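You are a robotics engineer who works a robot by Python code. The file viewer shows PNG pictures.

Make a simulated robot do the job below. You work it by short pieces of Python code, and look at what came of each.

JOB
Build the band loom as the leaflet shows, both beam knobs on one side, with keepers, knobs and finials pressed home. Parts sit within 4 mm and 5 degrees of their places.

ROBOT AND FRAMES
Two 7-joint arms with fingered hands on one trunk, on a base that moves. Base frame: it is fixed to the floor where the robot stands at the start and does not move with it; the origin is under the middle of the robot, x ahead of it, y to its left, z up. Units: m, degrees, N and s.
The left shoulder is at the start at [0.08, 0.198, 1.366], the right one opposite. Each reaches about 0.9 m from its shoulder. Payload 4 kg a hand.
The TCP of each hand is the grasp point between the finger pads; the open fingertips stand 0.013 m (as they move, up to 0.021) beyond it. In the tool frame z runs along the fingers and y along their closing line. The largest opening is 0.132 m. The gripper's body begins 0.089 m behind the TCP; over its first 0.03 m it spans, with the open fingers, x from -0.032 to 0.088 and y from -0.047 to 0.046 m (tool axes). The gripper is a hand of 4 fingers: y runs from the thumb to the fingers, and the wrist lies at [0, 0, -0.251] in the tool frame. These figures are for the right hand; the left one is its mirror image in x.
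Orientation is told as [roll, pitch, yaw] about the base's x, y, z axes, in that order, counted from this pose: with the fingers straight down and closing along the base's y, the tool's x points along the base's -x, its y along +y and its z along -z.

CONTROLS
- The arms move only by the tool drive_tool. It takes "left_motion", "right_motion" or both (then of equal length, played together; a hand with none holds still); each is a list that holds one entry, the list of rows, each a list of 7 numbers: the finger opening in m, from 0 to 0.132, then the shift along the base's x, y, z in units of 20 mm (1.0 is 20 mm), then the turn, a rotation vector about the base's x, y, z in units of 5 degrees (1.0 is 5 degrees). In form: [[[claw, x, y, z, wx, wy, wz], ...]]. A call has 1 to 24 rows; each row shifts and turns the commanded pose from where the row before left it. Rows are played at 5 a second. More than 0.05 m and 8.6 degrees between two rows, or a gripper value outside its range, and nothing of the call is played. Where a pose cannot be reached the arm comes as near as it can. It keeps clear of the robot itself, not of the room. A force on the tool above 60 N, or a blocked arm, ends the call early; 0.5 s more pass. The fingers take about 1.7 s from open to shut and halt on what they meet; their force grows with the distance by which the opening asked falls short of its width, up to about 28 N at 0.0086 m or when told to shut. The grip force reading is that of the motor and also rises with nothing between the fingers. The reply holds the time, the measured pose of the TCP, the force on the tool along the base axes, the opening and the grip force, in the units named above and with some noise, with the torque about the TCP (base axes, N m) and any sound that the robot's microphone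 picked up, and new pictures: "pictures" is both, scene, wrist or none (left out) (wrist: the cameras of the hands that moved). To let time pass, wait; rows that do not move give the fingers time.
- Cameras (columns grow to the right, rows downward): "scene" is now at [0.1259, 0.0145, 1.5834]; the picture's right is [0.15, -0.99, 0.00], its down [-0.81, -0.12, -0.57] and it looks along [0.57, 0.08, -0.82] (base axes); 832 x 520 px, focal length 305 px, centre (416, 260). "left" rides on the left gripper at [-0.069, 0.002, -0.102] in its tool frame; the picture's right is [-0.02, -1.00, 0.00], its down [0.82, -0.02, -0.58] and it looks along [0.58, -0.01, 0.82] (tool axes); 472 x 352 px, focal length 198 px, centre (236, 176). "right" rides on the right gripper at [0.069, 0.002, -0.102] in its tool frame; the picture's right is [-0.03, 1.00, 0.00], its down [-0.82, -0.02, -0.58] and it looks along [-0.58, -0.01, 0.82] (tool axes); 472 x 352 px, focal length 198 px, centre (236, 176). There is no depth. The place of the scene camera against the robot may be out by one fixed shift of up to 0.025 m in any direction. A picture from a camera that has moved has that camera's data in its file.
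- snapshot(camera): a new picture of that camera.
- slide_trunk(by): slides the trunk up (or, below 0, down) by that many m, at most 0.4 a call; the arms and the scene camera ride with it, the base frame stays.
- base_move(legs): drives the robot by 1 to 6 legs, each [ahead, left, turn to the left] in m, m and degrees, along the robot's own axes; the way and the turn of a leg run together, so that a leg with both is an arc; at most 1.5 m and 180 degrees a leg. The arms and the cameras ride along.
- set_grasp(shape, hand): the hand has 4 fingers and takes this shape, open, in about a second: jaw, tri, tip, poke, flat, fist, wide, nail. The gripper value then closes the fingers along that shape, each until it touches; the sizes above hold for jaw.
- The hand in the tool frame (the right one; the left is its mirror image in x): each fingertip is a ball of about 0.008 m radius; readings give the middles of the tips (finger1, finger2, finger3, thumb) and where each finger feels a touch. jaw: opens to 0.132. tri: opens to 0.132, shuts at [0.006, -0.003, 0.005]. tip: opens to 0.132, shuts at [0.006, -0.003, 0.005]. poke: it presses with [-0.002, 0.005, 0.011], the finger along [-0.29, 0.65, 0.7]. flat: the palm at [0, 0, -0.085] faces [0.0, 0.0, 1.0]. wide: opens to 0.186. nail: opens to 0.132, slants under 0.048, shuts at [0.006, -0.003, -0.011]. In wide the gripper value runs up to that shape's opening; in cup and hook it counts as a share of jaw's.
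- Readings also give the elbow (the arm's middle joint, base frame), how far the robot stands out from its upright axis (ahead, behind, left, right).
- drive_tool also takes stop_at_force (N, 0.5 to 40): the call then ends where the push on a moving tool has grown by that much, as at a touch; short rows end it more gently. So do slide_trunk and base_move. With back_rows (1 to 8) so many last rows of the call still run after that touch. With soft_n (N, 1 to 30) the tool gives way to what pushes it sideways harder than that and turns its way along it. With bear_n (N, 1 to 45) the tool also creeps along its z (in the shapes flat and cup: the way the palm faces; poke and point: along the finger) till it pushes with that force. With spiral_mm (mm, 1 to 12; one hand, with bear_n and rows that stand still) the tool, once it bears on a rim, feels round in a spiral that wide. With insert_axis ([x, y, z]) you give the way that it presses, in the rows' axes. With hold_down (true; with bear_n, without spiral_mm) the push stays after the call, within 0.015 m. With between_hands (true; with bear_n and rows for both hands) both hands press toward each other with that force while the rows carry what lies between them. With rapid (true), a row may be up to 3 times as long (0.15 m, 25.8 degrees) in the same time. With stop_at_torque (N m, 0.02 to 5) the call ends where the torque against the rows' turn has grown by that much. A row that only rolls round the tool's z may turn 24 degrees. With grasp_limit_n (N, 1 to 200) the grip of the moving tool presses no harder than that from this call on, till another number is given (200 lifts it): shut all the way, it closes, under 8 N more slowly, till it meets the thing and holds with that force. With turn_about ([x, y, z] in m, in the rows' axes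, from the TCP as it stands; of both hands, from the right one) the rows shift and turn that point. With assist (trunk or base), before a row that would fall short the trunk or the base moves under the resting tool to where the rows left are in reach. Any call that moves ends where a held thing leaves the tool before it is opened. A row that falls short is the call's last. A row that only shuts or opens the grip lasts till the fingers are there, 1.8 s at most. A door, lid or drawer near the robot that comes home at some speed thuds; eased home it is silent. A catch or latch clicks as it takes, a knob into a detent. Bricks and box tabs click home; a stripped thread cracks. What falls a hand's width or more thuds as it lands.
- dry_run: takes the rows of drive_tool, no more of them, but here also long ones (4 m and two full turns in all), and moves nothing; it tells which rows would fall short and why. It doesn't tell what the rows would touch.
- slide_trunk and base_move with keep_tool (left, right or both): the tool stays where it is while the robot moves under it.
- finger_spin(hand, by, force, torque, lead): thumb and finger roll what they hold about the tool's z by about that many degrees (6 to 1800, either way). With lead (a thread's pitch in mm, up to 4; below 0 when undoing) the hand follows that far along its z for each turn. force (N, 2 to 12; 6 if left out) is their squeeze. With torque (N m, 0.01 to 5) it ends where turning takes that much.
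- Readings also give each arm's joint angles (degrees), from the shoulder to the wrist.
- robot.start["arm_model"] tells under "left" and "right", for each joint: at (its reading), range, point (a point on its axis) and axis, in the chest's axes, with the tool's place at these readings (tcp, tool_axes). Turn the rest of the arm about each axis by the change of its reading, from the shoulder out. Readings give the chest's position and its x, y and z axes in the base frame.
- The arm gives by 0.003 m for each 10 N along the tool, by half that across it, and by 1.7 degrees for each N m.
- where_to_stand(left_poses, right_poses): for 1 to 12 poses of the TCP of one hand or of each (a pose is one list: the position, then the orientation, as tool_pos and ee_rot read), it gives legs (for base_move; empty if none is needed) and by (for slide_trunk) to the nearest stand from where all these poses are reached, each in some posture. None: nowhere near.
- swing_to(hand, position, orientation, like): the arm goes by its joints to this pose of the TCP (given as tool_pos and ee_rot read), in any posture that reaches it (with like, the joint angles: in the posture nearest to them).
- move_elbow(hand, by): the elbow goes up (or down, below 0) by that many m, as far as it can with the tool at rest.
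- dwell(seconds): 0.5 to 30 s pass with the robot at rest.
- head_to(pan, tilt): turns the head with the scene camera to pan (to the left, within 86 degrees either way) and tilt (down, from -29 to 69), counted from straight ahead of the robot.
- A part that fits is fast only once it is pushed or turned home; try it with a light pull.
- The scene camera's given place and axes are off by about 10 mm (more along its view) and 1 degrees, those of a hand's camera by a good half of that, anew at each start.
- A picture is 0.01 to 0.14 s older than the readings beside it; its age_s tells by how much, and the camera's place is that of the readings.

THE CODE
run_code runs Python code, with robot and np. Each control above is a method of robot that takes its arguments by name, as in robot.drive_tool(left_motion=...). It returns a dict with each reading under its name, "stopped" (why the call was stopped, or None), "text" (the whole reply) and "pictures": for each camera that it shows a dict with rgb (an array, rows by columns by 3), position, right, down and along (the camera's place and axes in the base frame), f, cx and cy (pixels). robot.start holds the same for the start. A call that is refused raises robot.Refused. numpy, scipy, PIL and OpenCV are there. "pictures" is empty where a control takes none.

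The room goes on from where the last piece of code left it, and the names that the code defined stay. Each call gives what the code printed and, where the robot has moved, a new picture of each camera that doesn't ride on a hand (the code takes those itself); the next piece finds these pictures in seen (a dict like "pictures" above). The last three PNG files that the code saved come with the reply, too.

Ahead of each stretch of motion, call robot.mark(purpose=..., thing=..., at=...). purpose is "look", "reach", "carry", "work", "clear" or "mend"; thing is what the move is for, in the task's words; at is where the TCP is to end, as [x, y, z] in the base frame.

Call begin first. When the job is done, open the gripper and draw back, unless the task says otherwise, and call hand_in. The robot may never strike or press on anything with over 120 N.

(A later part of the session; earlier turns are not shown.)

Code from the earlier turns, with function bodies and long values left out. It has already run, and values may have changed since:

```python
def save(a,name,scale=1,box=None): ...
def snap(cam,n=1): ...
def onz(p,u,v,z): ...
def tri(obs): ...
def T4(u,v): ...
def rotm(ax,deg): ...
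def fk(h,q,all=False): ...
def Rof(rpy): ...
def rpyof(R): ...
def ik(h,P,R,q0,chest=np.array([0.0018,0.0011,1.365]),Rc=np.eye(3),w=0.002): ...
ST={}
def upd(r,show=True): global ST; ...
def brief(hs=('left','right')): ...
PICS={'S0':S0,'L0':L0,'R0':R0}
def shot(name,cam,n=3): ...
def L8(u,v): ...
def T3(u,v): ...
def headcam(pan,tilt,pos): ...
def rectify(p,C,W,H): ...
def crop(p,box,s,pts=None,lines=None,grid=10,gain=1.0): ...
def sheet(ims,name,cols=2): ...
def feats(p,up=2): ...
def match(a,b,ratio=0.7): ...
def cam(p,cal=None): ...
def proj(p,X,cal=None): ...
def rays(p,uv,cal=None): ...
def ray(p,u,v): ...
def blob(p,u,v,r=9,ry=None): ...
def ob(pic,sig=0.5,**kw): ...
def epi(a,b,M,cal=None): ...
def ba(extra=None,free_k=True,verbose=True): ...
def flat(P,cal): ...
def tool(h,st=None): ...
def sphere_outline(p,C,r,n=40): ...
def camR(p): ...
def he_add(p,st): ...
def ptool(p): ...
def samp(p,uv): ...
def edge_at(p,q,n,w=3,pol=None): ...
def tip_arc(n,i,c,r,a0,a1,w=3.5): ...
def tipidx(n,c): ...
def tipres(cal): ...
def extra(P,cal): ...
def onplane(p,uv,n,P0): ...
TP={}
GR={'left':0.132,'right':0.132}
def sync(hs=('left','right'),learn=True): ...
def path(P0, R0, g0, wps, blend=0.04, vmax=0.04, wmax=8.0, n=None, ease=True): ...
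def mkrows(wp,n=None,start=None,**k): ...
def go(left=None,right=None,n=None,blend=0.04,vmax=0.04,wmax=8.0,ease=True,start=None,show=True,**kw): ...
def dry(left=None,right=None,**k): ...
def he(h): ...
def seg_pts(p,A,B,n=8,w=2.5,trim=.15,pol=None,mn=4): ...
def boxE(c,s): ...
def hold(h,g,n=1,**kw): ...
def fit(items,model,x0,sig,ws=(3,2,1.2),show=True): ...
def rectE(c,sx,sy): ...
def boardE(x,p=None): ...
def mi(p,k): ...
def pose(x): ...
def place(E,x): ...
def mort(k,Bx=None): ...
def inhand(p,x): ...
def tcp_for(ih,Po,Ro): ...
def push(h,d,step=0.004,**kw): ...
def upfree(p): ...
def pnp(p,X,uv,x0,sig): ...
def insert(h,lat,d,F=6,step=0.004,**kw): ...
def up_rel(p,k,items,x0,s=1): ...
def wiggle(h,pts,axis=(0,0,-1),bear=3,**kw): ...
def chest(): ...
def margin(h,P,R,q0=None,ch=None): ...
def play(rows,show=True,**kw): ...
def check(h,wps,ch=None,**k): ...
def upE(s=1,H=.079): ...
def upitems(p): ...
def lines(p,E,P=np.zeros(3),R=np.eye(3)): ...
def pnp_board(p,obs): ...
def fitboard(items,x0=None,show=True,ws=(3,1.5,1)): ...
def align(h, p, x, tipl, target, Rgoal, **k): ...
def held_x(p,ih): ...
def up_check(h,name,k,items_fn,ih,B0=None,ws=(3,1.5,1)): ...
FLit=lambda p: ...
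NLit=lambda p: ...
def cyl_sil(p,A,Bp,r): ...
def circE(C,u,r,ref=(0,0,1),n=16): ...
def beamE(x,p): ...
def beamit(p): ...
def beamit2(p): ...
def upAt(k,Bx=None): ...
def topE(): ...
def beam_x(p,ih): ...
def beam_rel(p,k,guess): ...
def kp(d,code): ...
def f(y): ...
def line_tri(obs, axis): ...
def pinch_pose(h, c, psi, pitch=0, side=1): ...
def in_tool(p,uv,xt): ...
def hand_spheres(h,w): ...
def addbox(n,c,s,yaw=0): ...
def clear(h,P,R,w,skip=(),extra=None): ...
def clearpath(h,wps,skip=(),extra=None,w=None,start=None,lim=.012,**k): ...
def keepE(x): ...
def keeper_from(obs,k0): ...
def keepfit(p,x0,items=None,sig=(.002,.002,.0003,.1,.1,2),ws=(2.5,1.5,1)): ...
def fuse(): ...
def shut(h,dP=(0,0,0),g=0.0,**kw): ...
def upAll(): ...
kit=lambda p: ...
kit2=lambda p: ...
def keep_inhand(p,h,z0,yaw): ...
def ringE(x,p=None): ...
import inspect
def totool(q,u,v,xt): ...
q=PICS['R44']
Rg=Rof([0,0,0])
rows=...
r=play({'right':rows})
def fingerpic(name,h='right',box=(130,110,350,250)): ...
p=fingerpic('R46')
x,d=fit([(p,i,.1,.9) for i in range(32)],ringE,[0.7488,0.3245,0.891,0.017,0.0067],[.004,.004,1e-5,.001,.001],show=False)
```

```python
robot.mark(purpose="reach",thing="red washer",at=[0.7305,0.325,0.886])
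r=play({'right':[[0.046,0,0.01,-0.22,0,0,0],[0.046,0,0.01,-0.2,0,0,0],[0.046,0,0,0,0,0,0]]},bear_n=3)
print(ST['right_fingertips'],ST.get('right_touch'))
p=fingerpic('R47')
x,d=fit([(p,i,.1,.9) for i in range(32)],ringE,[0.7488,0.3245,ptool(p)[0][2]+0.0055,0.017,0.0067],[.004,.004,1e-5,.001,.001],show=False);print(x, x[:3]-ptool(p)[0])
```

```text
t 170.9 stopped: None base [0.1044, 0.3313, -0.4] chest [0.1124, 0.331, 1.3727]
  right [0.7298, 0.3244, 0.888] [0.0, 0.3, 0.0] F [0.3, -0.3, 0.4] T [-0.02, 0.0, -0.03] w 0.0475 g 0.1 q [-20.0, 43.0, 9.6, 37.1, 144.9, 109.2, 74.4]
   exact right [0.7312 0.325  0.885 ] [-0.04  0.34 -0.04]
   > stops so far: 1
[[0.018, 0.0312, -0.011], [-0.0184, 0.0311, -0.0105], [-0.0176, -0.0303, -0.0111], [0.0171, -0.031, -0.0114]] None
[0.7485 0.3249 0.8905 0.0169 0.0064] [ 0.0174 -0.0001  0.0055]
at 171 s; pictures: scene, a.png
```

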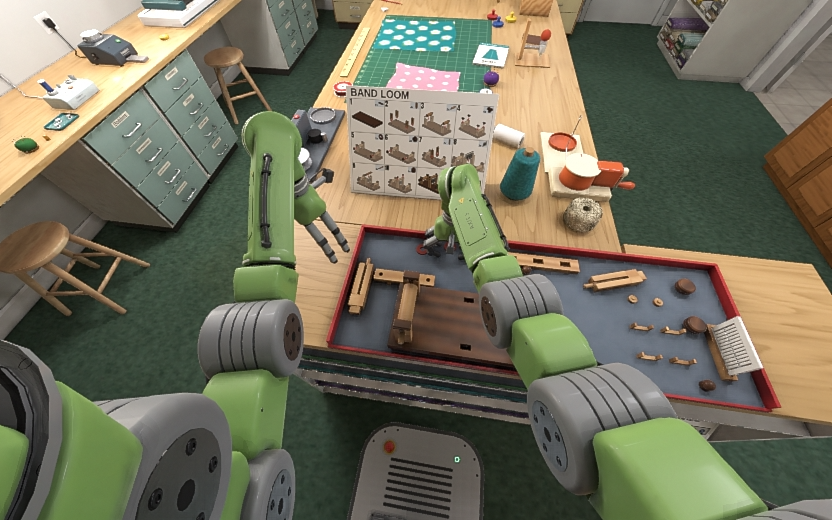

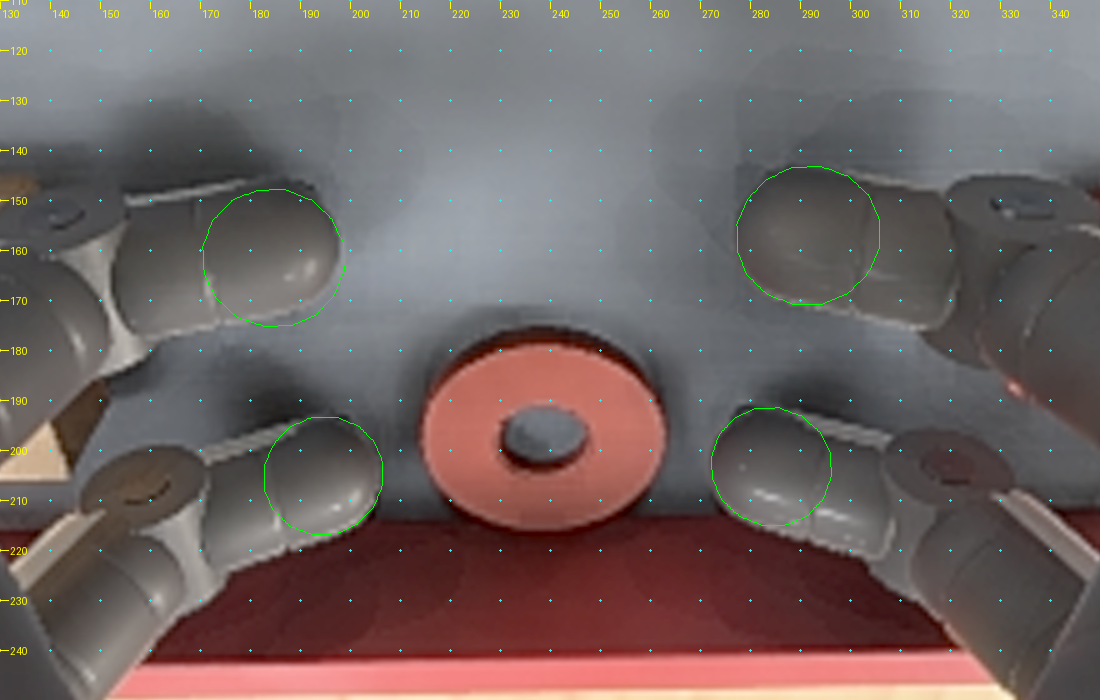

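```python
r=play({'right':[[0.046,0.02,0,-0.1,0,0,0],[0.046,0,0,0,0,0,0],[0.046,0,0,0,0,0,0]]},bear_n=3)
print(ST['right_fingertips'],ST.get('right_touch'))
if ST.get('right_touch') and any(t is not None for t in ST['right_touch']):
    r=play({'right':[[0.0,0,0,0,0,0,0]]},bear_n=3,grasp_limit_n=5)
    print(ST['right_fingertips'],ST.get('right_touch'))
p=fingerpic('R48')
```

```text
t 171.7 stopped: None base [0.1043, 0.3313, -0.4] chest [0.1116, 0.3318, 1.3745]
  right [0.7309, 0.3252, 0.8843] [-0.2, 0.0, 0.0] F [-1.1, -0.2, 3.5] T [0.01, -0.09, 0.0] w 0.0477 g 0.1 q [-20.0, 43.5, 9.0, 36.7, 145.3, 108.3, 74.8]
   exact right [0.7319 0.3252 0.8838] [-0.05  0.05  0.05]
   > left_mean force: [0.13, 0.18, -0.78]
   > right_mean force: [-0.35, -0.09, 3.99]
   > right_touch: [[0.0185, 0.0268, -0.0028], [-0.0187, 0.0268, -0.0031], [-0.0186, -0.0265, -0.0025], -]
   > stops so far: 1
[[0.018, 0.0312, -0.011], [-0.0184, 0.0311, -0.0105], [-0.0176, -0.0303, -0.0111], [0.0171, -0.031, -0.0114]] [[0.0185, 0.0268, -0.0028], [-0.0187, 0.0268, -0.0031], [-0.0186, -0.0265, -0.0025], None]
t 172.4 stopped: None base [0.1044, 0.3313, -0.4] chest [0.1124, 0.3306, 1.3734]
  right [0.7311, 0.325, 0.8838] [-0.2, 0.0, 0.0] F [0.3, -0.3, 2.2] T [-0.05, 0.0, 0.04] w 0.0355 g 0.1 q [-20.0, 43.5, 9.0, 36.7, 145.3, 108.2, 74.8]
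   exact right [0.7321 0.325  0.8833] [-0.09  0.1   0.07]
   > right_touch: [-, [-0.0198, 0.0187, -0.0039], [-0.0203, -0.0191, -0.0025], [0.0179, -0.0244, -0.002]]
   > stops so far: 1
[[0.0172, 0.024, -0.0109], [-0.0185, 0.0242, -0.0112], [-0.0184, -0.0242, -0.0112], [0.0183, -0.0237, -0.0107]] [None, [-0.0198, 0.0187, -0.0039], [-0.0203, -0.0191, -0.0025], [0.0179, -0.0244, -0.002]]
at 172 s; pictures: scene, a.png
```

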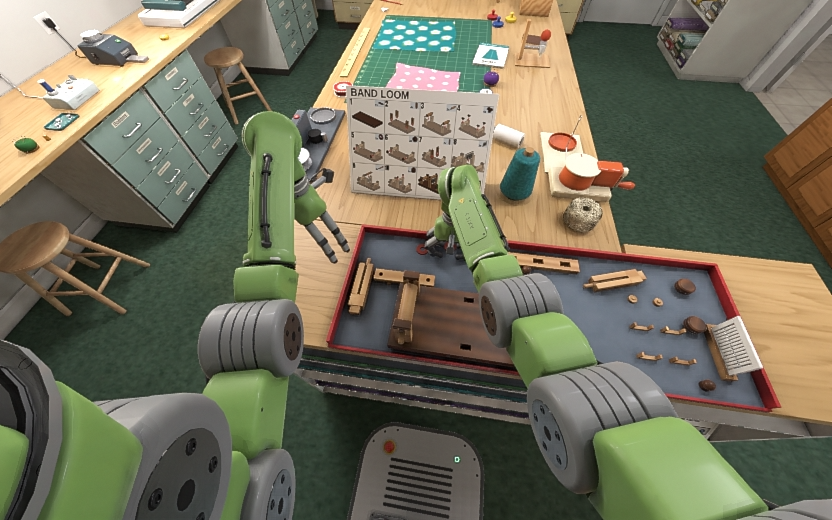

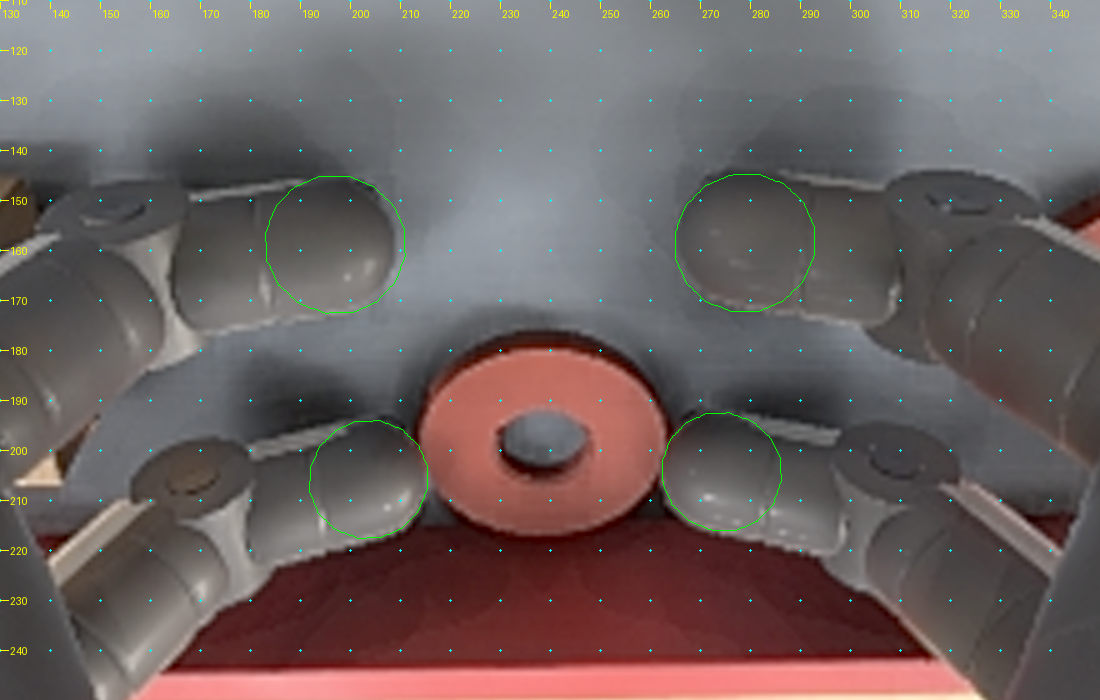

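```python
r=play({'right':[[0.0,0,0,0,0,0,0],[0.0,0,0,0,0,0,0]]},bear_n=3,grasp_limit_n=6)
print(ST['right_fingertips'],ST.get('right_touch'))
p=fingerpic('R49')
```

```text
t 173.3 stopped: None base [0.1044, 0.3313, -0.4] chest [0.1122, 0.3305, 1.3734]
  right [0.731, 0.325, 0.8839] [-0.2, 0.0, 0.0] F [0.4, -0.6, 2.8] T [0.04, -0.04, 0.01] w 0.0231 g 0.0 q [-20.0, 43.4, 9.0, 36.7, 145.3, 108.3, 74.8]
   exact right [0.7321 0.325  0.8834] [-0.05  0.07  0.08]
   > left_mean force: [0.1, -0.04, -0.14]
   > right_mean force: [-0.27, -0.71, 2.95]
   > right_touch: [-, [-0.0187, 0.0174, -0.0043], [-0.0192, -0.0174, -0.006], [0.0182, -0.0164, -0.0029]]
   > stops so far: 1
[[0.0189, 0.0134, -0.0106], [-0.018, 0.0217, -0.0105], [-0.0184, -0.0242, -0.0112], [0.0183, -0.0157, -0.0113]] [None, [-0.0187, 0.0174, -0.0043], [-0.0192, -0.0174, -0.006], [0.0182, -0.0164, -0.0029]]
at 173 s; pictures: scene, a.png
```

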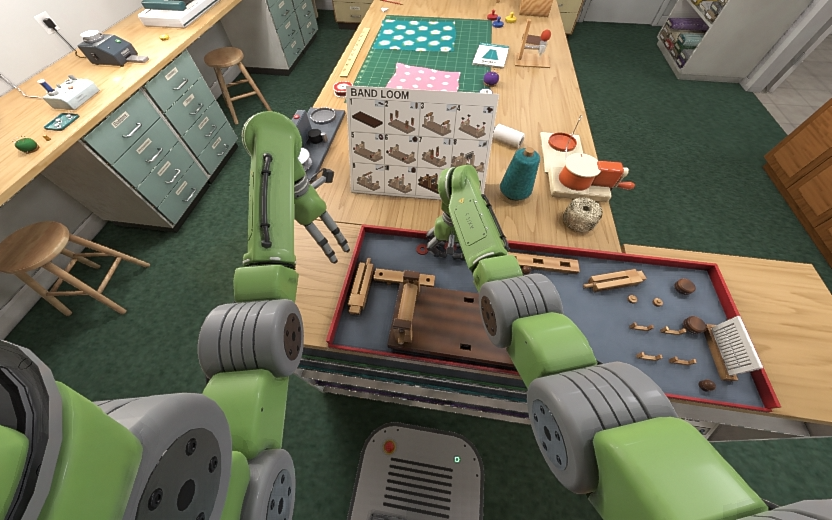

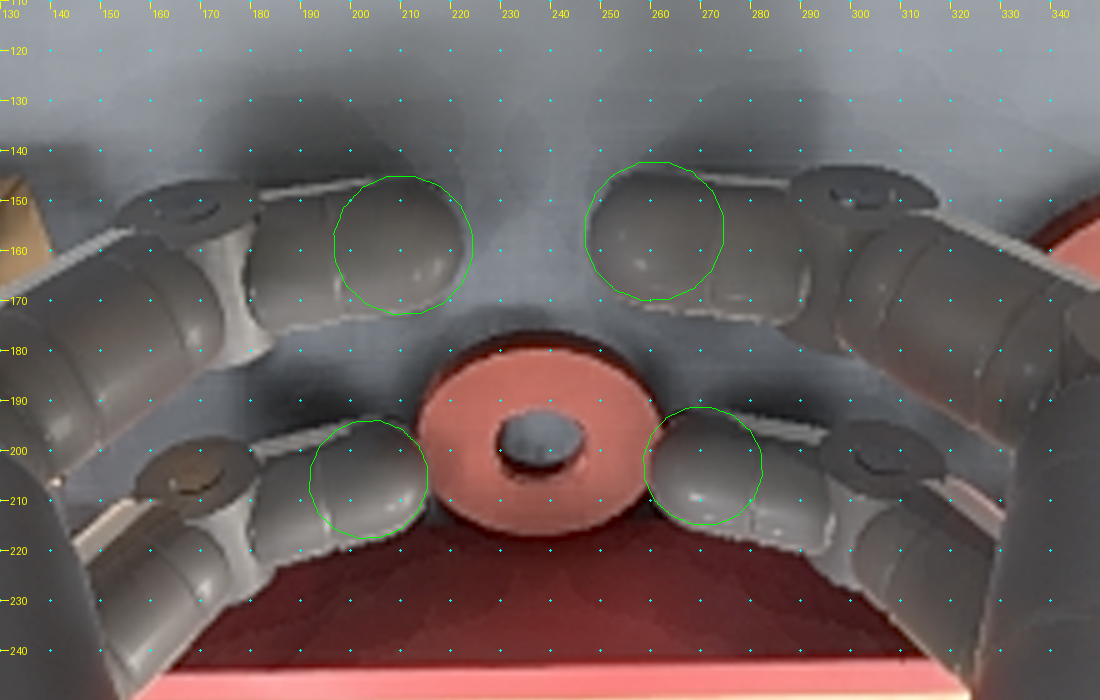

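```python
r=play({'right':[[0.0,0,0,0,0,0,0],[0.0,0,0,0,0,0,0]]},bear_n=3,grasp_limit_n=6)
print(ST['right_fingertips'],ST.get('right_touch'))
robot.mark(purpose="carry",thing="red washer",at=[0.725,0.325,0.915])
r=play({'right':[[0.0,0,0,0.3,0,0,0],[0.0,-0.1,0,0.4,0,0,0],[0.0,-0.15,0,0.4,0,0,0],[0.0,-0.1,0,0.4,0,0,0]]})
print(ST['right_fingertips'],ST.get('right_touch'))
p=fingerpic('R50')
```

```text
t 174.2 stopped: None base [0.1044, 0.3313, -0.4] chest [0.1122, 0.3305, 1.3734]
  right [0.731, 0.325, 0.8839] [-0.2, 0.0, 0.0] F [-0.8, -0.2, 2.7] T [0.01, -0.05, -0.01] w 0.0141 g 0.1 q [-20.0, 43.4, 9.0, 36.7, 145.3, 108.3, 74.8]
   exact right [0.7321 0.3249 0.8834] [-0.04  0.07  0.07]
   > left_mean force: [0.16, -0.06, 0.01]
   > right_mean force: [-0.1, -0.2, 2.47]
   > right_touch: [-, [-0.0182, 0.0173, -0.0041], [-0.0202, -0.0166, -0.0064], [0.0177, -0.0086, -0.0055]]
   > stops so far: 1
[[0.0184, 0.0042, -0.0108], [-0.018, 0.0217, -0.0105], [-0.0184, -0.0242, -0.0112], [0.0178, -0.0114, -0.0112]] [None, [-0.0182, 0.0173, -0.0041], [-0.0202, -0.0166, -0.0064], [0.0177, -0.0086, -0.0055]]
t 175.5 stopped: None base [0.1044, 0.3313, -0.4] chest [0.1126, 0.3307, 1.3734]
  right [0.7227, 0.3244, 0.9131] [-0.2, 0.1, 0.0] F [-0.4, -0.3, 0.2] T [0.01, 0.0, 0.0] w 0.0045 g 0.1 q [-20.3, 38.0, 16.0, 41.6, 140.3, 117.8, 70.1]
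   exact right [0.7247 0.3252 0.9123] [-0.21  0.13  0.01]
   > stops so far: 1
[[0.0176, 0.0057, -0.0105], [-0.0183, 0.017, -0.0115], [-0.0182, -0.0177, -0.0113], [0.0184, -0.0066, -0.0106]] None
at 176 s; pictures: scene, a.png
```

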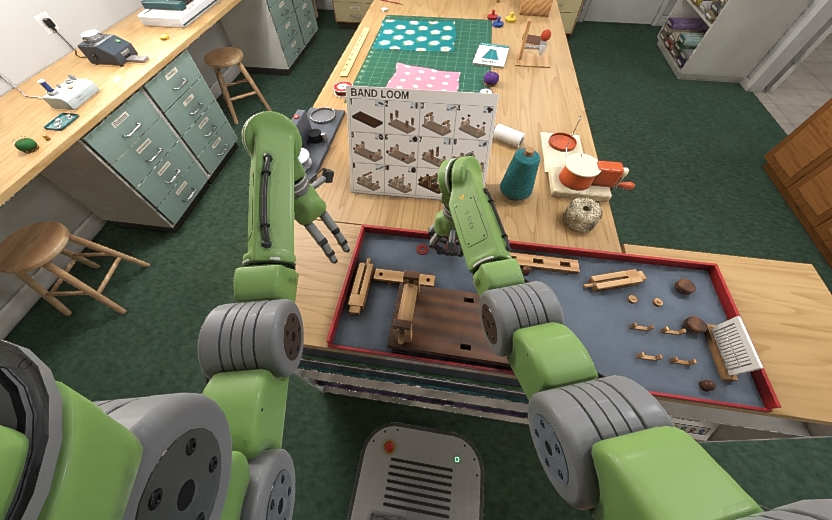

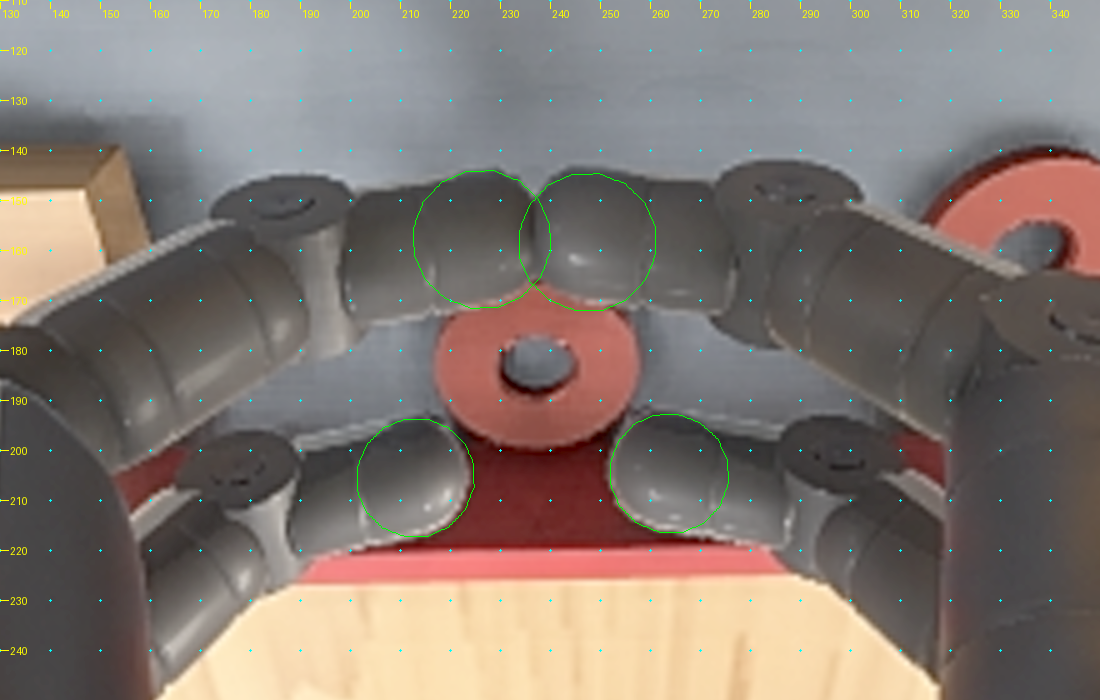

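```python
fuse()
robot.mark(purpose="mend",thing="red washer",at=[0.7308,0.325,0.884])
P0=TP['right'][0];d=np.array([0.7312,0.325,0.8865])-P0;print(d)
w=np.array([.3,.35,.35,0,0,0]);wz=np.array([0,.05,.2,.35,.28,.12])
rows=[[g]+list(np.array([d[0]*a,d[1]*a,d[2]*b])/.02)+[0,0,0] for g,a,b in zip((.02,.034,.046,.046,.046,.046),w,wz)]
r=play({'right':rows},grasp_limit_n=8)
print(ST['right_fingertips'],ST.get('right_touch'))
p=fingerpic('R51')
x,d=fit([(p,i,.1,.9) for i in range(32)],ringE,[0.7488,0.3245,0.891,0.017,0.0067],[.004,.004,1e-5,.001,.001],show=False);print(x, x[:3]-ptool(p)[0])
```

```text
[ 0.0075  0.0002 -0.0262]
t 177.3 stopped: None base [0.1044, 0.3313, -0.4] chest [0.1127, 0.3306, 1.3734]
  right [0.7322, 0.3233, 0.8866] [-0.1, 0.3, 0.0] F [-0.3, -0.3, -0.3] T [0.02, -0.01, 0.0] w 0.0444 g 0.1 q [-20.0, 43.2, 9.4, 37.1, 144.8, 109.2, 74.4]
   exact right [0.7321 0.3252 0.8862] [-0.14  0.31  0.06]
   > stops so far: 1
[[0.0175, 0.0309, -0.0114], [-0.018, 0.0307, -0.0097], [-0.0185, -0.0307, -0.0109], [0.0183, -0.0308, -0.0107]] None
[0.7486 0.3243 0.891  0.017  0.0069] [ 0.0165 -0.0009  0.0048]
at 177 s; pictures: scene, a.png
```

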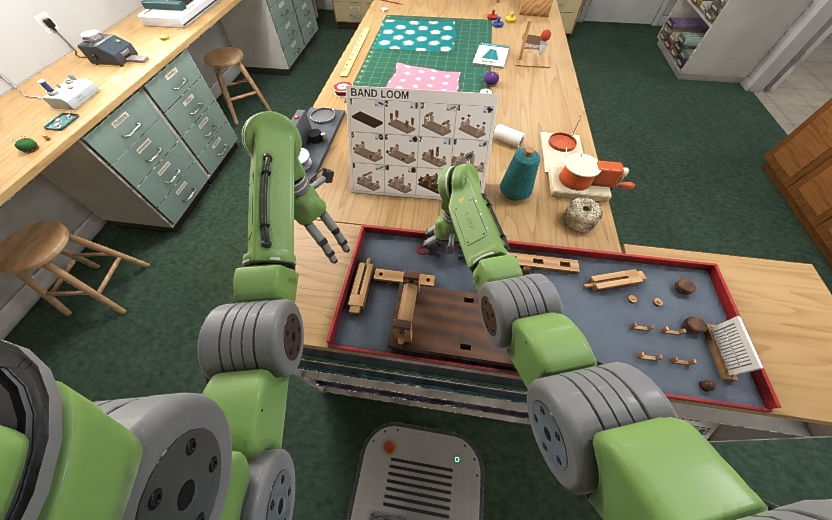

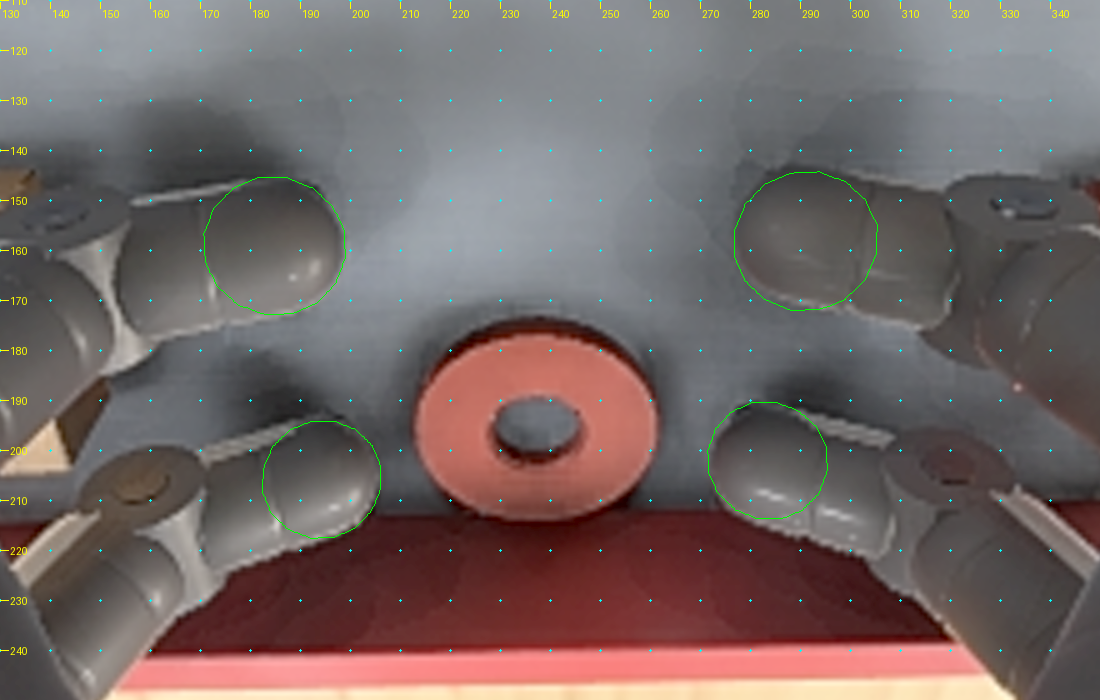

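```python
r=play({'right':[[0.046,-0.065,-0.04,-0.08,0,0,0],[0.046,0,0,-0.05,0,0,0],[0.046,0,0,0,0,0,0]]},bear_n=3)
print(ST['right_fingertips'],ST.get('right_touch'))
if ST.get('right_touch') and any(t is not None for t in ST['right_touch']):
    r=play({'right':[[0.0,0,0,0,0,0,0]]},bear_n=3,grasp_limit_n=8)
    print(ST['right_fingertips'],ST.get('right_touch'))
p=fingerpic('R52')
```

```text
t 178.1 stopped: None base [0.1044, 0.3313, -0.4] chest [0.1106, 0.331, 1.3727]
  right [0.7309, 0.325, 0.884] [0.0, 0.0, 0.1] F [-0.3, 0.2, 4.4] T [0.08, 0.01, 0.02] w 0.0442 g 0.0 q [-20.0, 43.4, 8.9, 37.0, 145.3, 108.4, 74.7]
   exact right [0.7322 0.3258 0.8838] [ 0.01  0.01 -0.  ]
   > right_touch: [[0.0181, 0.027, -0.0027], [-0.0198, 0.0272, -0.0028], [-0.0194, -0.027, -0.003], -]
   > stops so far: 1
[[0.0175, 0.0309, -0.0114], [-0.018, 0.0314, -0.0111], [-0.0185, -0.0307, -0.0109], [0.0183, -0.0308, -0.0107]] [[0.0181, 0.027, -0.0027], [-0.0198, 0.0272, -0.0028], [-0.0194, -0.027, -0.003], None]
t 179.0 stopped: None base [0.1044, 0.3313, -0.4] chest [0.1116, 0.3316, 1.3733]
  right [0.73, 0.3235, 0.8831] [-0.1, 0.1, 0.1] F [0.5, -0.4, 2.3] T [0.02, -0.04, -0.01] w 0.0306 g 0.0 q [-20.0, 43.1, 9.1, 37.2, 145.0, 108.8, 74.5]
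   exact right [0.7311 0.3241 0.884 ] [-0.13  0.25  0.11]
   > right_touch: [-, [-0.018, 0.0169, -0.0055], [-0.0184, -0.0172, -0.0061], [0.0179, -0.0237, -0.0028]]
   > stops so far: 1
[[0.0174, 0.0206, -0.011], [-0.0182, 0.0221, -0.0106], [-0.018, -0.0232, -0.0107], [0.0187, -0.022, -0.0109]] [None, [-0.018, 0.0169, -0.0055], [-0.0184, -0.0172, -0.0061], [0.0179, -0.0237, -0.0028]]
at 179 s; pictures: scene, a.png
```

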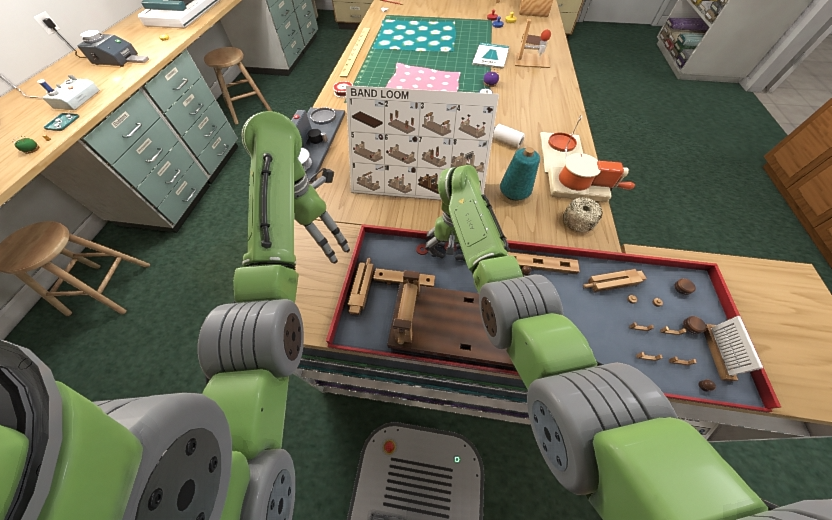

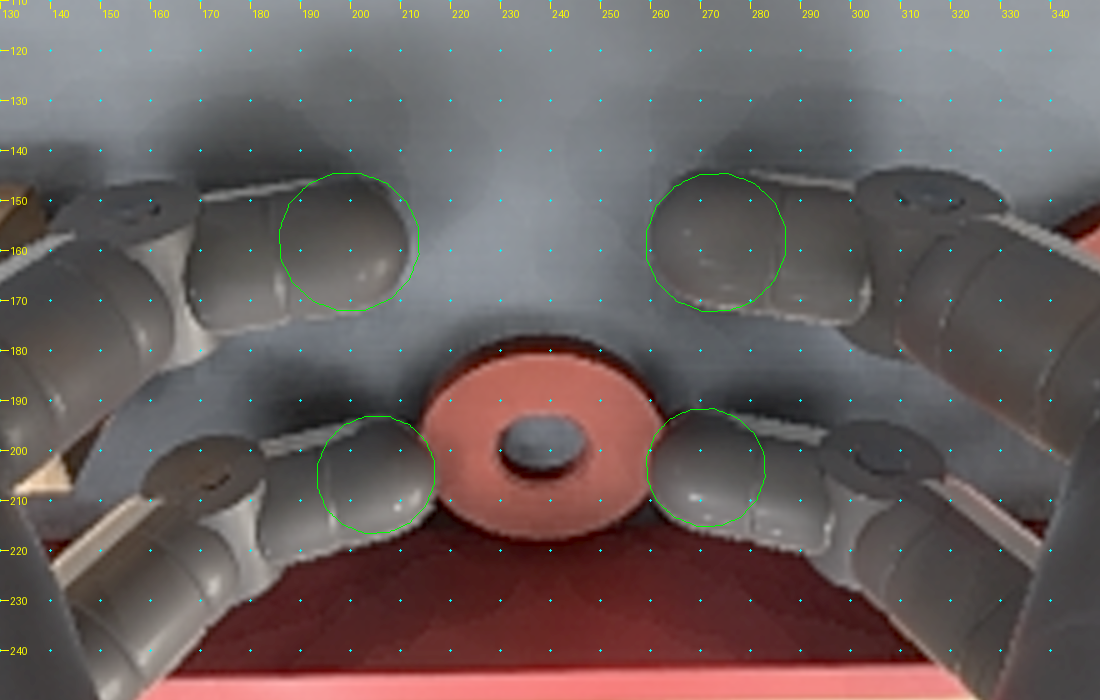

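```python
for k in range(3):
    r=play({'right':[[0.0,0,0,0,0,0,0]]*(8 if k==0 else 4)},bear_n=3)
    print(ST['right_fingertips'],ST.get('right_touch'))
    if ST['right_grip_force']>3: break
p=fingerpic('R53')
```

```text
t 180.9 stopped: None base [0.1044, 0.3313, -0.4] chest [0.1115, 0.3317, 1.3734]
  right [0.7297, 0.3234, 0.8829] [-0.1, 0.1, 0.1] F [-0.1, -1.3, 2.9] T [-0.02, 0.06, -0.02] w 0.0123 g 0.0 q [-19.9, 43.0, 9.2, 37.2, 145.0, 108.8, 74.5]
   exact right [0.7308 0.324  0.8839] [-0.15  0.28  0.13]
   > left_mean force: [0.15, -0.04, -0.08]
   > right_mean force: [0.09, -0.21, 2.79]
   > right_touch: [-, [-0.0209, 0.017, -0.0063], -, [0.0181, -0.0046, -0.0071]]
   > stops so far: 1
[[0.0182, 0.0049, -0.0113], [-0.0181, 0.023, -0.0115], [-0.018, -0.0232, -0.0107], [0.0177, -0.0085, -0.0107]] [None, [-0.0209, 0.017, -0.0063], None, [0.0181, -0.0046, -0.0071]]
t 182.2 stopped: None base [0.1044, 0.3313, -0.4] chest [0.1117, 0.3318, 1.3733]
  right [0.7293, 0.3231, 0.8832] [-0.1, 0.1, 0.1] F [-0.1, -0.5, 2.3] T [-0.02, -0.02, 0.02] w 0.0117 g 5.4 q [-20.0, 43.0, 9.1, 37.3, 145.0, 108.8, 74.6]
   exact right [0.7313 0.3241 0.8847] [-0.14  0.17 -0.06]
   > left_mean force: [-0.05, 0.16, 0.0]
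   > right_mean force: [0.16, -0.96, 3.09]
   > right_touch: [-, [-0.0183, 0.0155, -0.0087], [-0.0191, -0.0162, -0.0084], -]
   > stops so far: 1
[[0.0176, 0.0044, -0.0125], [-0.018, 0.0205, -0.0119], [-0.0178, -0.0214, -0.0125], [0.018, -0.0086, -0.012]] [None, [-0.0183, 0.0155, -0.0087], [-0.0191, -0.0162, -0.0084], None]
at 182 s; pictures: scene, a.png
```

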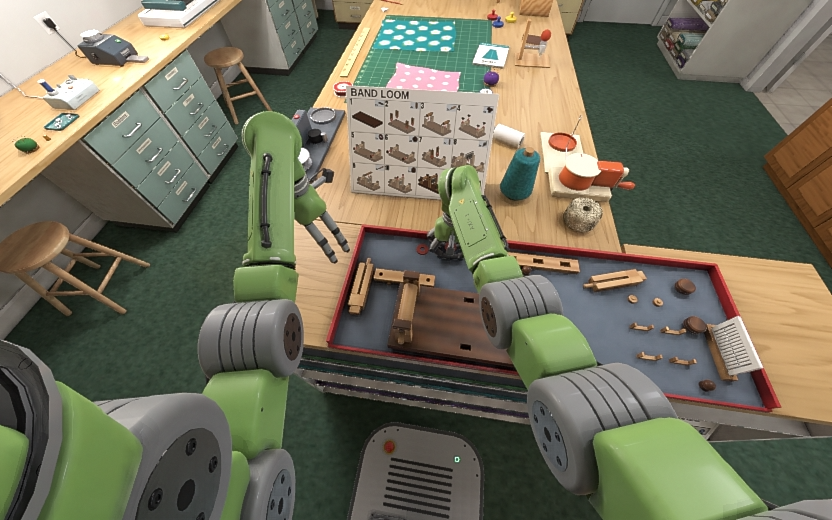

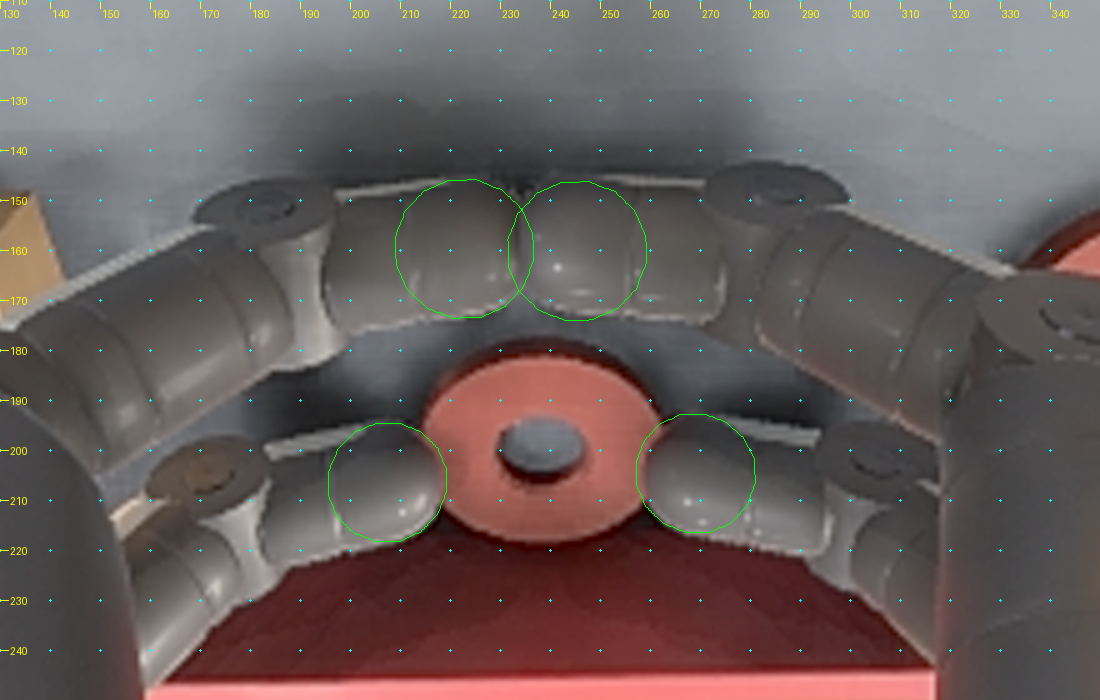

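```python
robot.mark(purpose="carry",thing="red washer",at=[0.725,0.325,0.91])
r=play({'right':[[0.0,0,0,0.2,0,0,0],[0.0,-0.05,0,0.35,0,0,0],[0.0,-0.1,0,0.4,0,0,0],[0.0,-0.1,0,0.4,0,0,0]]})
print(ST['right_fingertips'],ST.get('right_touch'))
p=fingerpic('R54')
```

```text
t 183.1 stopped: stopped in row 2 (right hand): the held thing left the tool; the commanded pose is now the measured one base [0.1044, 0.3313, -0.4] chest [0.1114, 0.3318, 1.3734]
  right [0.7296, 0.3245, 0.8861] [-0.1, 0.1, 0.1] F [-1.2, 0.1, 2.5] T [-0.03, -0.07, 0.0] w 0.0108 g 7.4 q [-19.9, 42.7, 9.6, 37.6, 144.8, 109.3, 74.2]
   exact right [0.7306 0.3236 0.8839] [-0.13  0.24 -0.09]
   > right_touch: [-, [-0.0169, 0.016, -0.0059], [-0.0187, -0.0163, -0.0046], -]
   > stops so far: 1
[[0.0176, 0.0044, -0.0125], [-0.018, 0.0205, -0.0119], [-0.018, -0.0207, -0.0116], [0.0181, -0.0081, -0.0109]] [None, [-0.0169, 0.016, -0.0059], [-0.0187, -0.0163, -0.0046], None]
at 184 s; pictures: scene, a.png
```

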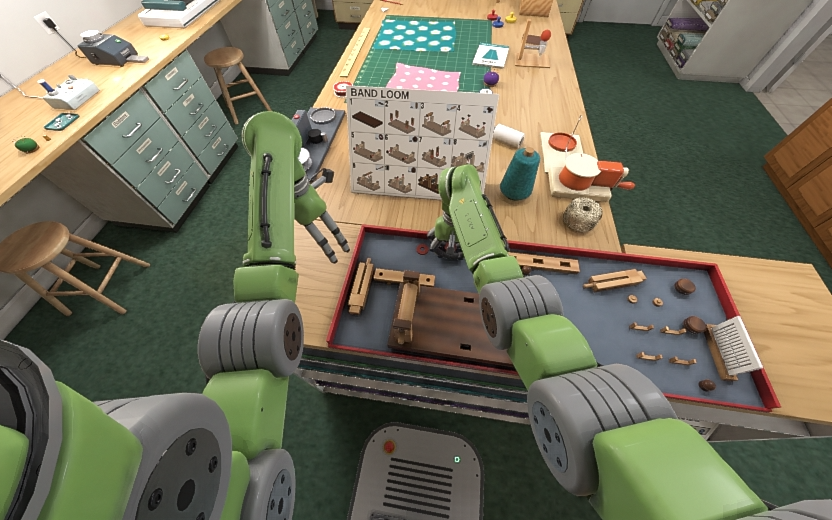

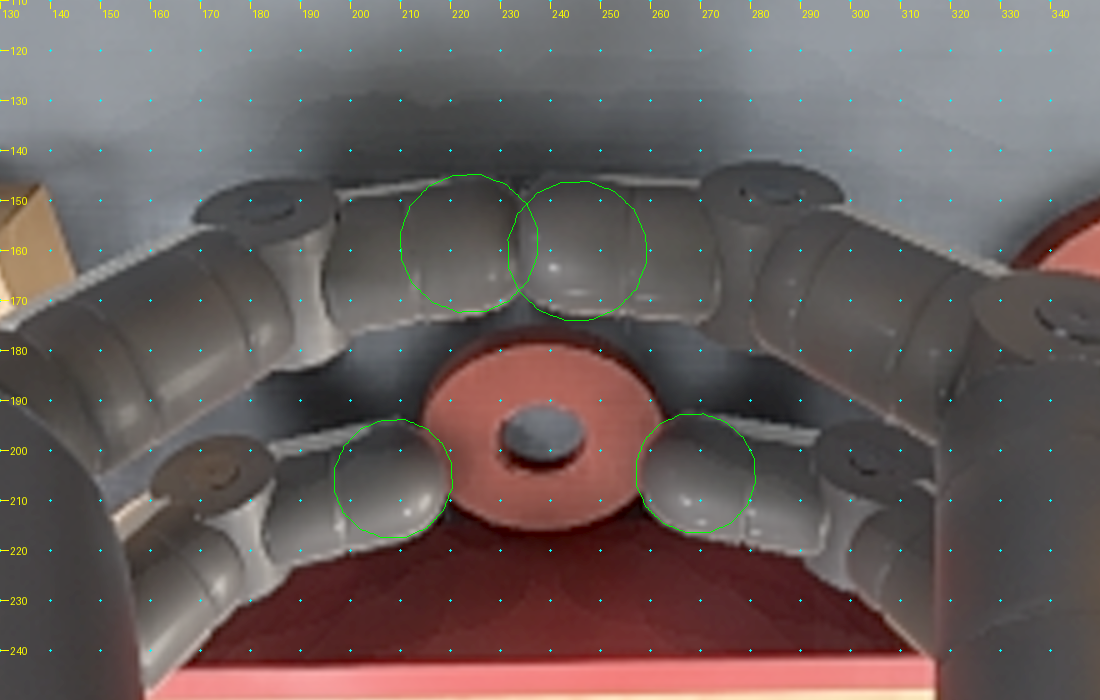

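```python
r=play({'right':[[0.0,0,0,0.08,0,0,0],[0.0,0,0,0.1,0,0,0],[0.0,0,0,0.12,0,0,0],[0.0,0,0,0.15,0,0,0]]})
print(ST['right_fingertips'],ST.get('right_touch'))
p=fingerpic('R55')
```

```text
t 186.8 stopped: None base [0.1044, 0.3313, -0.4] chest [0.1121, 0.3318, 1.3733]
  right [0.7305, 0.3238, 0.8939] [-0.1, 0.4, 0.0] F [-1.1, 0.8, 0.6] T [0.03, -0.03, -0.01] w 0.0101 g 7.8 q [-20.0, 41.9, 11.1, 38.5, 143.6, 111.7, 73.1]
   exact right [0.7307 0.3241 0.8941] [-0.09  0.17  0.04]
   > right_touch: [-, [-0.0163, 0.0153, -0.0047], [-0.0185, -0.0162, -0.0044], -]
   > stops so far: 1
[[0.0176, 0.0044, -0.0125], [-0.0179, 0.0207, -0.0112], [-0.0186, -0.0209, -0.0119], [0.0181, -0.0081, -0.0109]] [None, [-0.0163, 0.0153, -0.0047], [-0.0185, -0.0162, -0.0044], None]
at 187 s; pictures: scene, a.png
```

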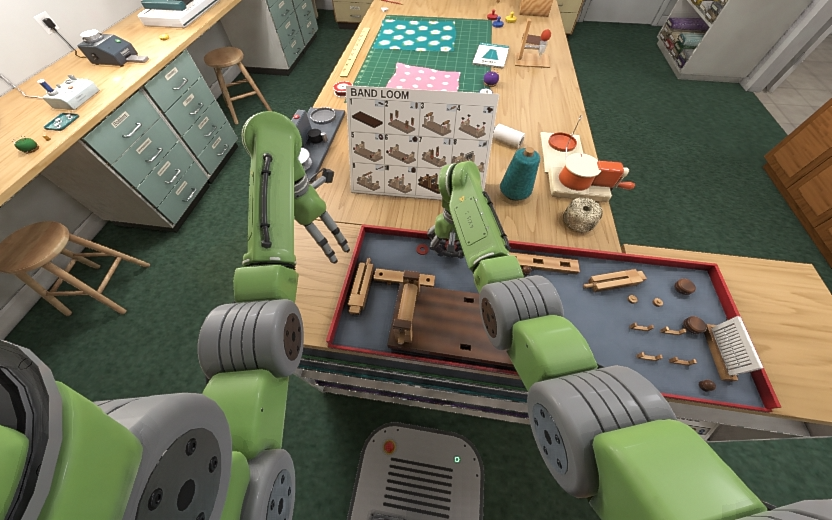

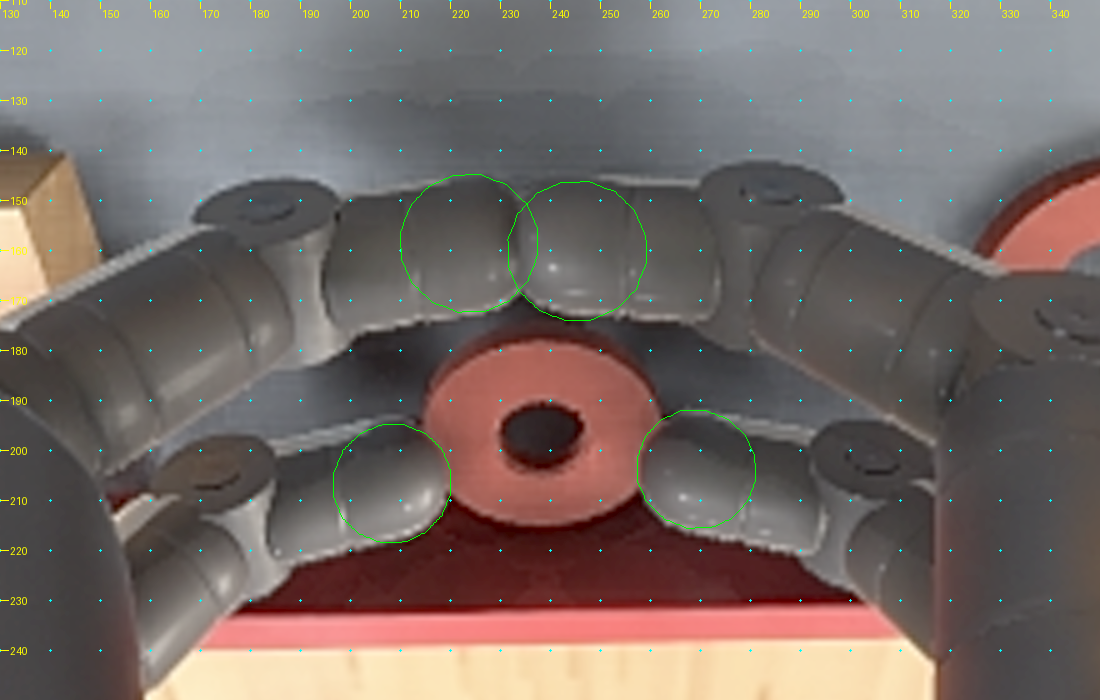

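```python
fuse()
c1=np.array([0.7283,0.4022,0.887])
wr=[(np.array([0.715,0.315,0.96]),Rof([0,0,0]),None),(np.array([0.70,0.19,1.07]),Rof([0,-20,0]),None)]
wl=[(np.array([0.69,0.56,1.035]),Rof([0,0,-15]),0.09),(c1+[0,0.02,0.10],Rof([0,0,0]),0.045),(c1+[0,0,0.03],Rof([0,0,0]),0.032)]
clearpath('right',wr,w=0.04,skip=('floor',));clearpath('left',wl,w=0.06)
rows=mkrows({'left':wl,'right':wr},14)
Pl=TP['left'][0]+np.cumsum(np.array(rows['left'])[:,1:4]*.02,0);Pr=TP['right'][0]+np.cumsum(np.array(rows['right'])[:,1:4]*.02,0)
print(np.c_[Pl,Pr,Pl[:,1]-Pr[:,1],np.array(rows['left'])[:,0]].round(3))
r=robot.dry_run(left_motion=[[list(map(float,x)) for x in rows['left']]],right_motion=[[list(map(float,x)) for x in rows['right']]]);print(r['text'])
```

```text
clearance right {'farrim': 9.8, 'rack': 9.8}
clearance left {}
[[0.637 0.622 1.04  0.728 0.323 0.904 0.3   0.12 ]
 [0.653 0.603 1.038 0.724 0.32  0.922 0.283 0.111]
 [0.669 0.584 1.037 0.72  0.317 0.939 0.267 0.102]
 [0.683 0.564 1.034 0.717 0.31  0.956 0.254 0.093]
 [0.693 0.543 1.028 0.714 0.301 0.97  0.242 0.085]
 [0.701 0.52  1.021 0.712 0.289 0.982 0.231 0.077]
 [0.707 0.498 1.013 0.71  0.276 0.995 0.222 0.07 ]
 [0.714 0.475 1.005 0.709 0.262 1.007 0.213 0.062]
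 [0.72  0.452 0.997 0.707 0.248 1.019 0.204 0.055]
 [0.725 0.433 0.986 0.705 0.234 1.031 0.199 0.047]
 [0.728 0.419 0.969 0.704 0.22  1.043 0.199 0.042]
 [0.728 0.41  0.946 0.702 0.207 1.055 0.204 0.037]
 [0.728 0.405 0.925 0.701 0.195 1.066 0.21  0.034]
 [0.728 0.402 0.917 0.7   0.19  1.07  0.212 0.032]]
every row is in reach
left fingertips at the last pose, as now bent (base frame): [[0.745, 0.476, 0.911], [0.709, 0.476, 0.911], [0.709, 0.328, 0.912], [0.746, 0.328, 0.912]]
right fingertips at the last pose, as now bent (base frame): [[0.677, 0.194, 1.075], [0.712, 0.211, 1.087], [0.712, 0.169, 1.087], [0.678, 0.182, 1.074]]
at 189 s; pictures: scene
```

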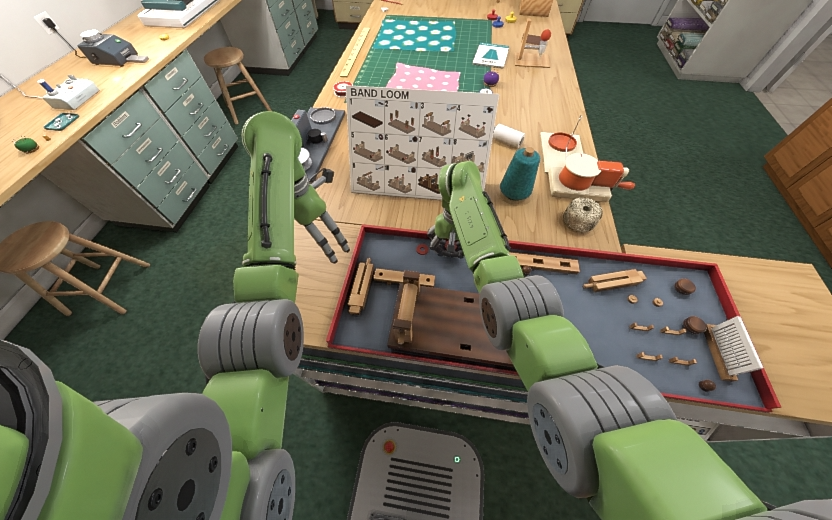

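```python
wl=[(np.array([0.69,0.56,1.035]),Rof([0,0,-15]),0.09),(c1+[0,0.02,0.10],Rof([0,0,0]),0.045),(c1+[0,0,0.045],Rof([0,0,0]),0.033),(c1+[0,0,0.008],Rof([0,0,0]),0.033)]
robot.mark(purpose="reach",thing="red washer",at=[0.728,0.402,0.885])
r=go(left=wl,right=wr,n=15)
print(ST['left_fingertips'],ST.get('right_touch'))
p=fingerpic('L28','left')
x,d=fit([(p,i,.1,.9) for i in range(32)],ringE,[0.7283,0.4022,0.891,0.017,0.0067],[.004,.004,1e-5,.001,.001],show=False);print(x, x[:3]-ptool(p)[0])
crop(p,(130,110,350,250),5,lines=lines(p,ringE(x)),gain=1.3).save('b.png')
q=shot('R56','right');crop(q,(130,110,350,250),5,gain=1.3).save('c.png')
```

```text
t 193.8 stopped: None base [0.1044, 0.3313, -0.4] chest [0.1116, 0.3292, 1.3695]
  left [0.7253, 0.3998, 0.8951] [-0.3, -0.1, -0.1] F [-0.2, -0.8, 0.2] T [0.01, 0.03, 0.04] w 0.0328 g 0.1 q [-12.7, 26.1, 44.9, 16.1, 33.4, -105.2, 136.3]
  right [0.7001, 0.1904, 1.071] [0.2, -20.0, 0.0] F [0.7, 0.2, -0.3] T [0.03, 0.03, -0.01] w 0.01 g 8.6 q [-8.4, 2.8, 54.5, 72.1, 122.5, 141.0, 41.9]
   exact left [0.7252 0.3995 0.8952] [-0.29 -0.01 -0.05]
   exact right [0.7023 0.1927 1.0697] [  0.17 -19.96  -0.06]
   > right_touch: [-, [-0.0178, 0.0159, -0.0038], [-0.0203, -0.0157, -0.0041], -]
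   > stops so far: 1
[[-0.0181, 0.0239, -0.0105], [0.0178, 0.0247, -0.0105], [0.0177, -0.0241, -0.0115], [-0.0181, -0.0252, -0.011]] [None, [-0.0178, 0.0159, -0.0038], [-0.0203, -0.0157, -0.0041], None]
[0.7263 0.3998 0.891  0.0169 0.0065] [ 0.0009  0.0004 -0.004 ]
at 197 s; pictures: scene, a.png, b.png, c.png
```

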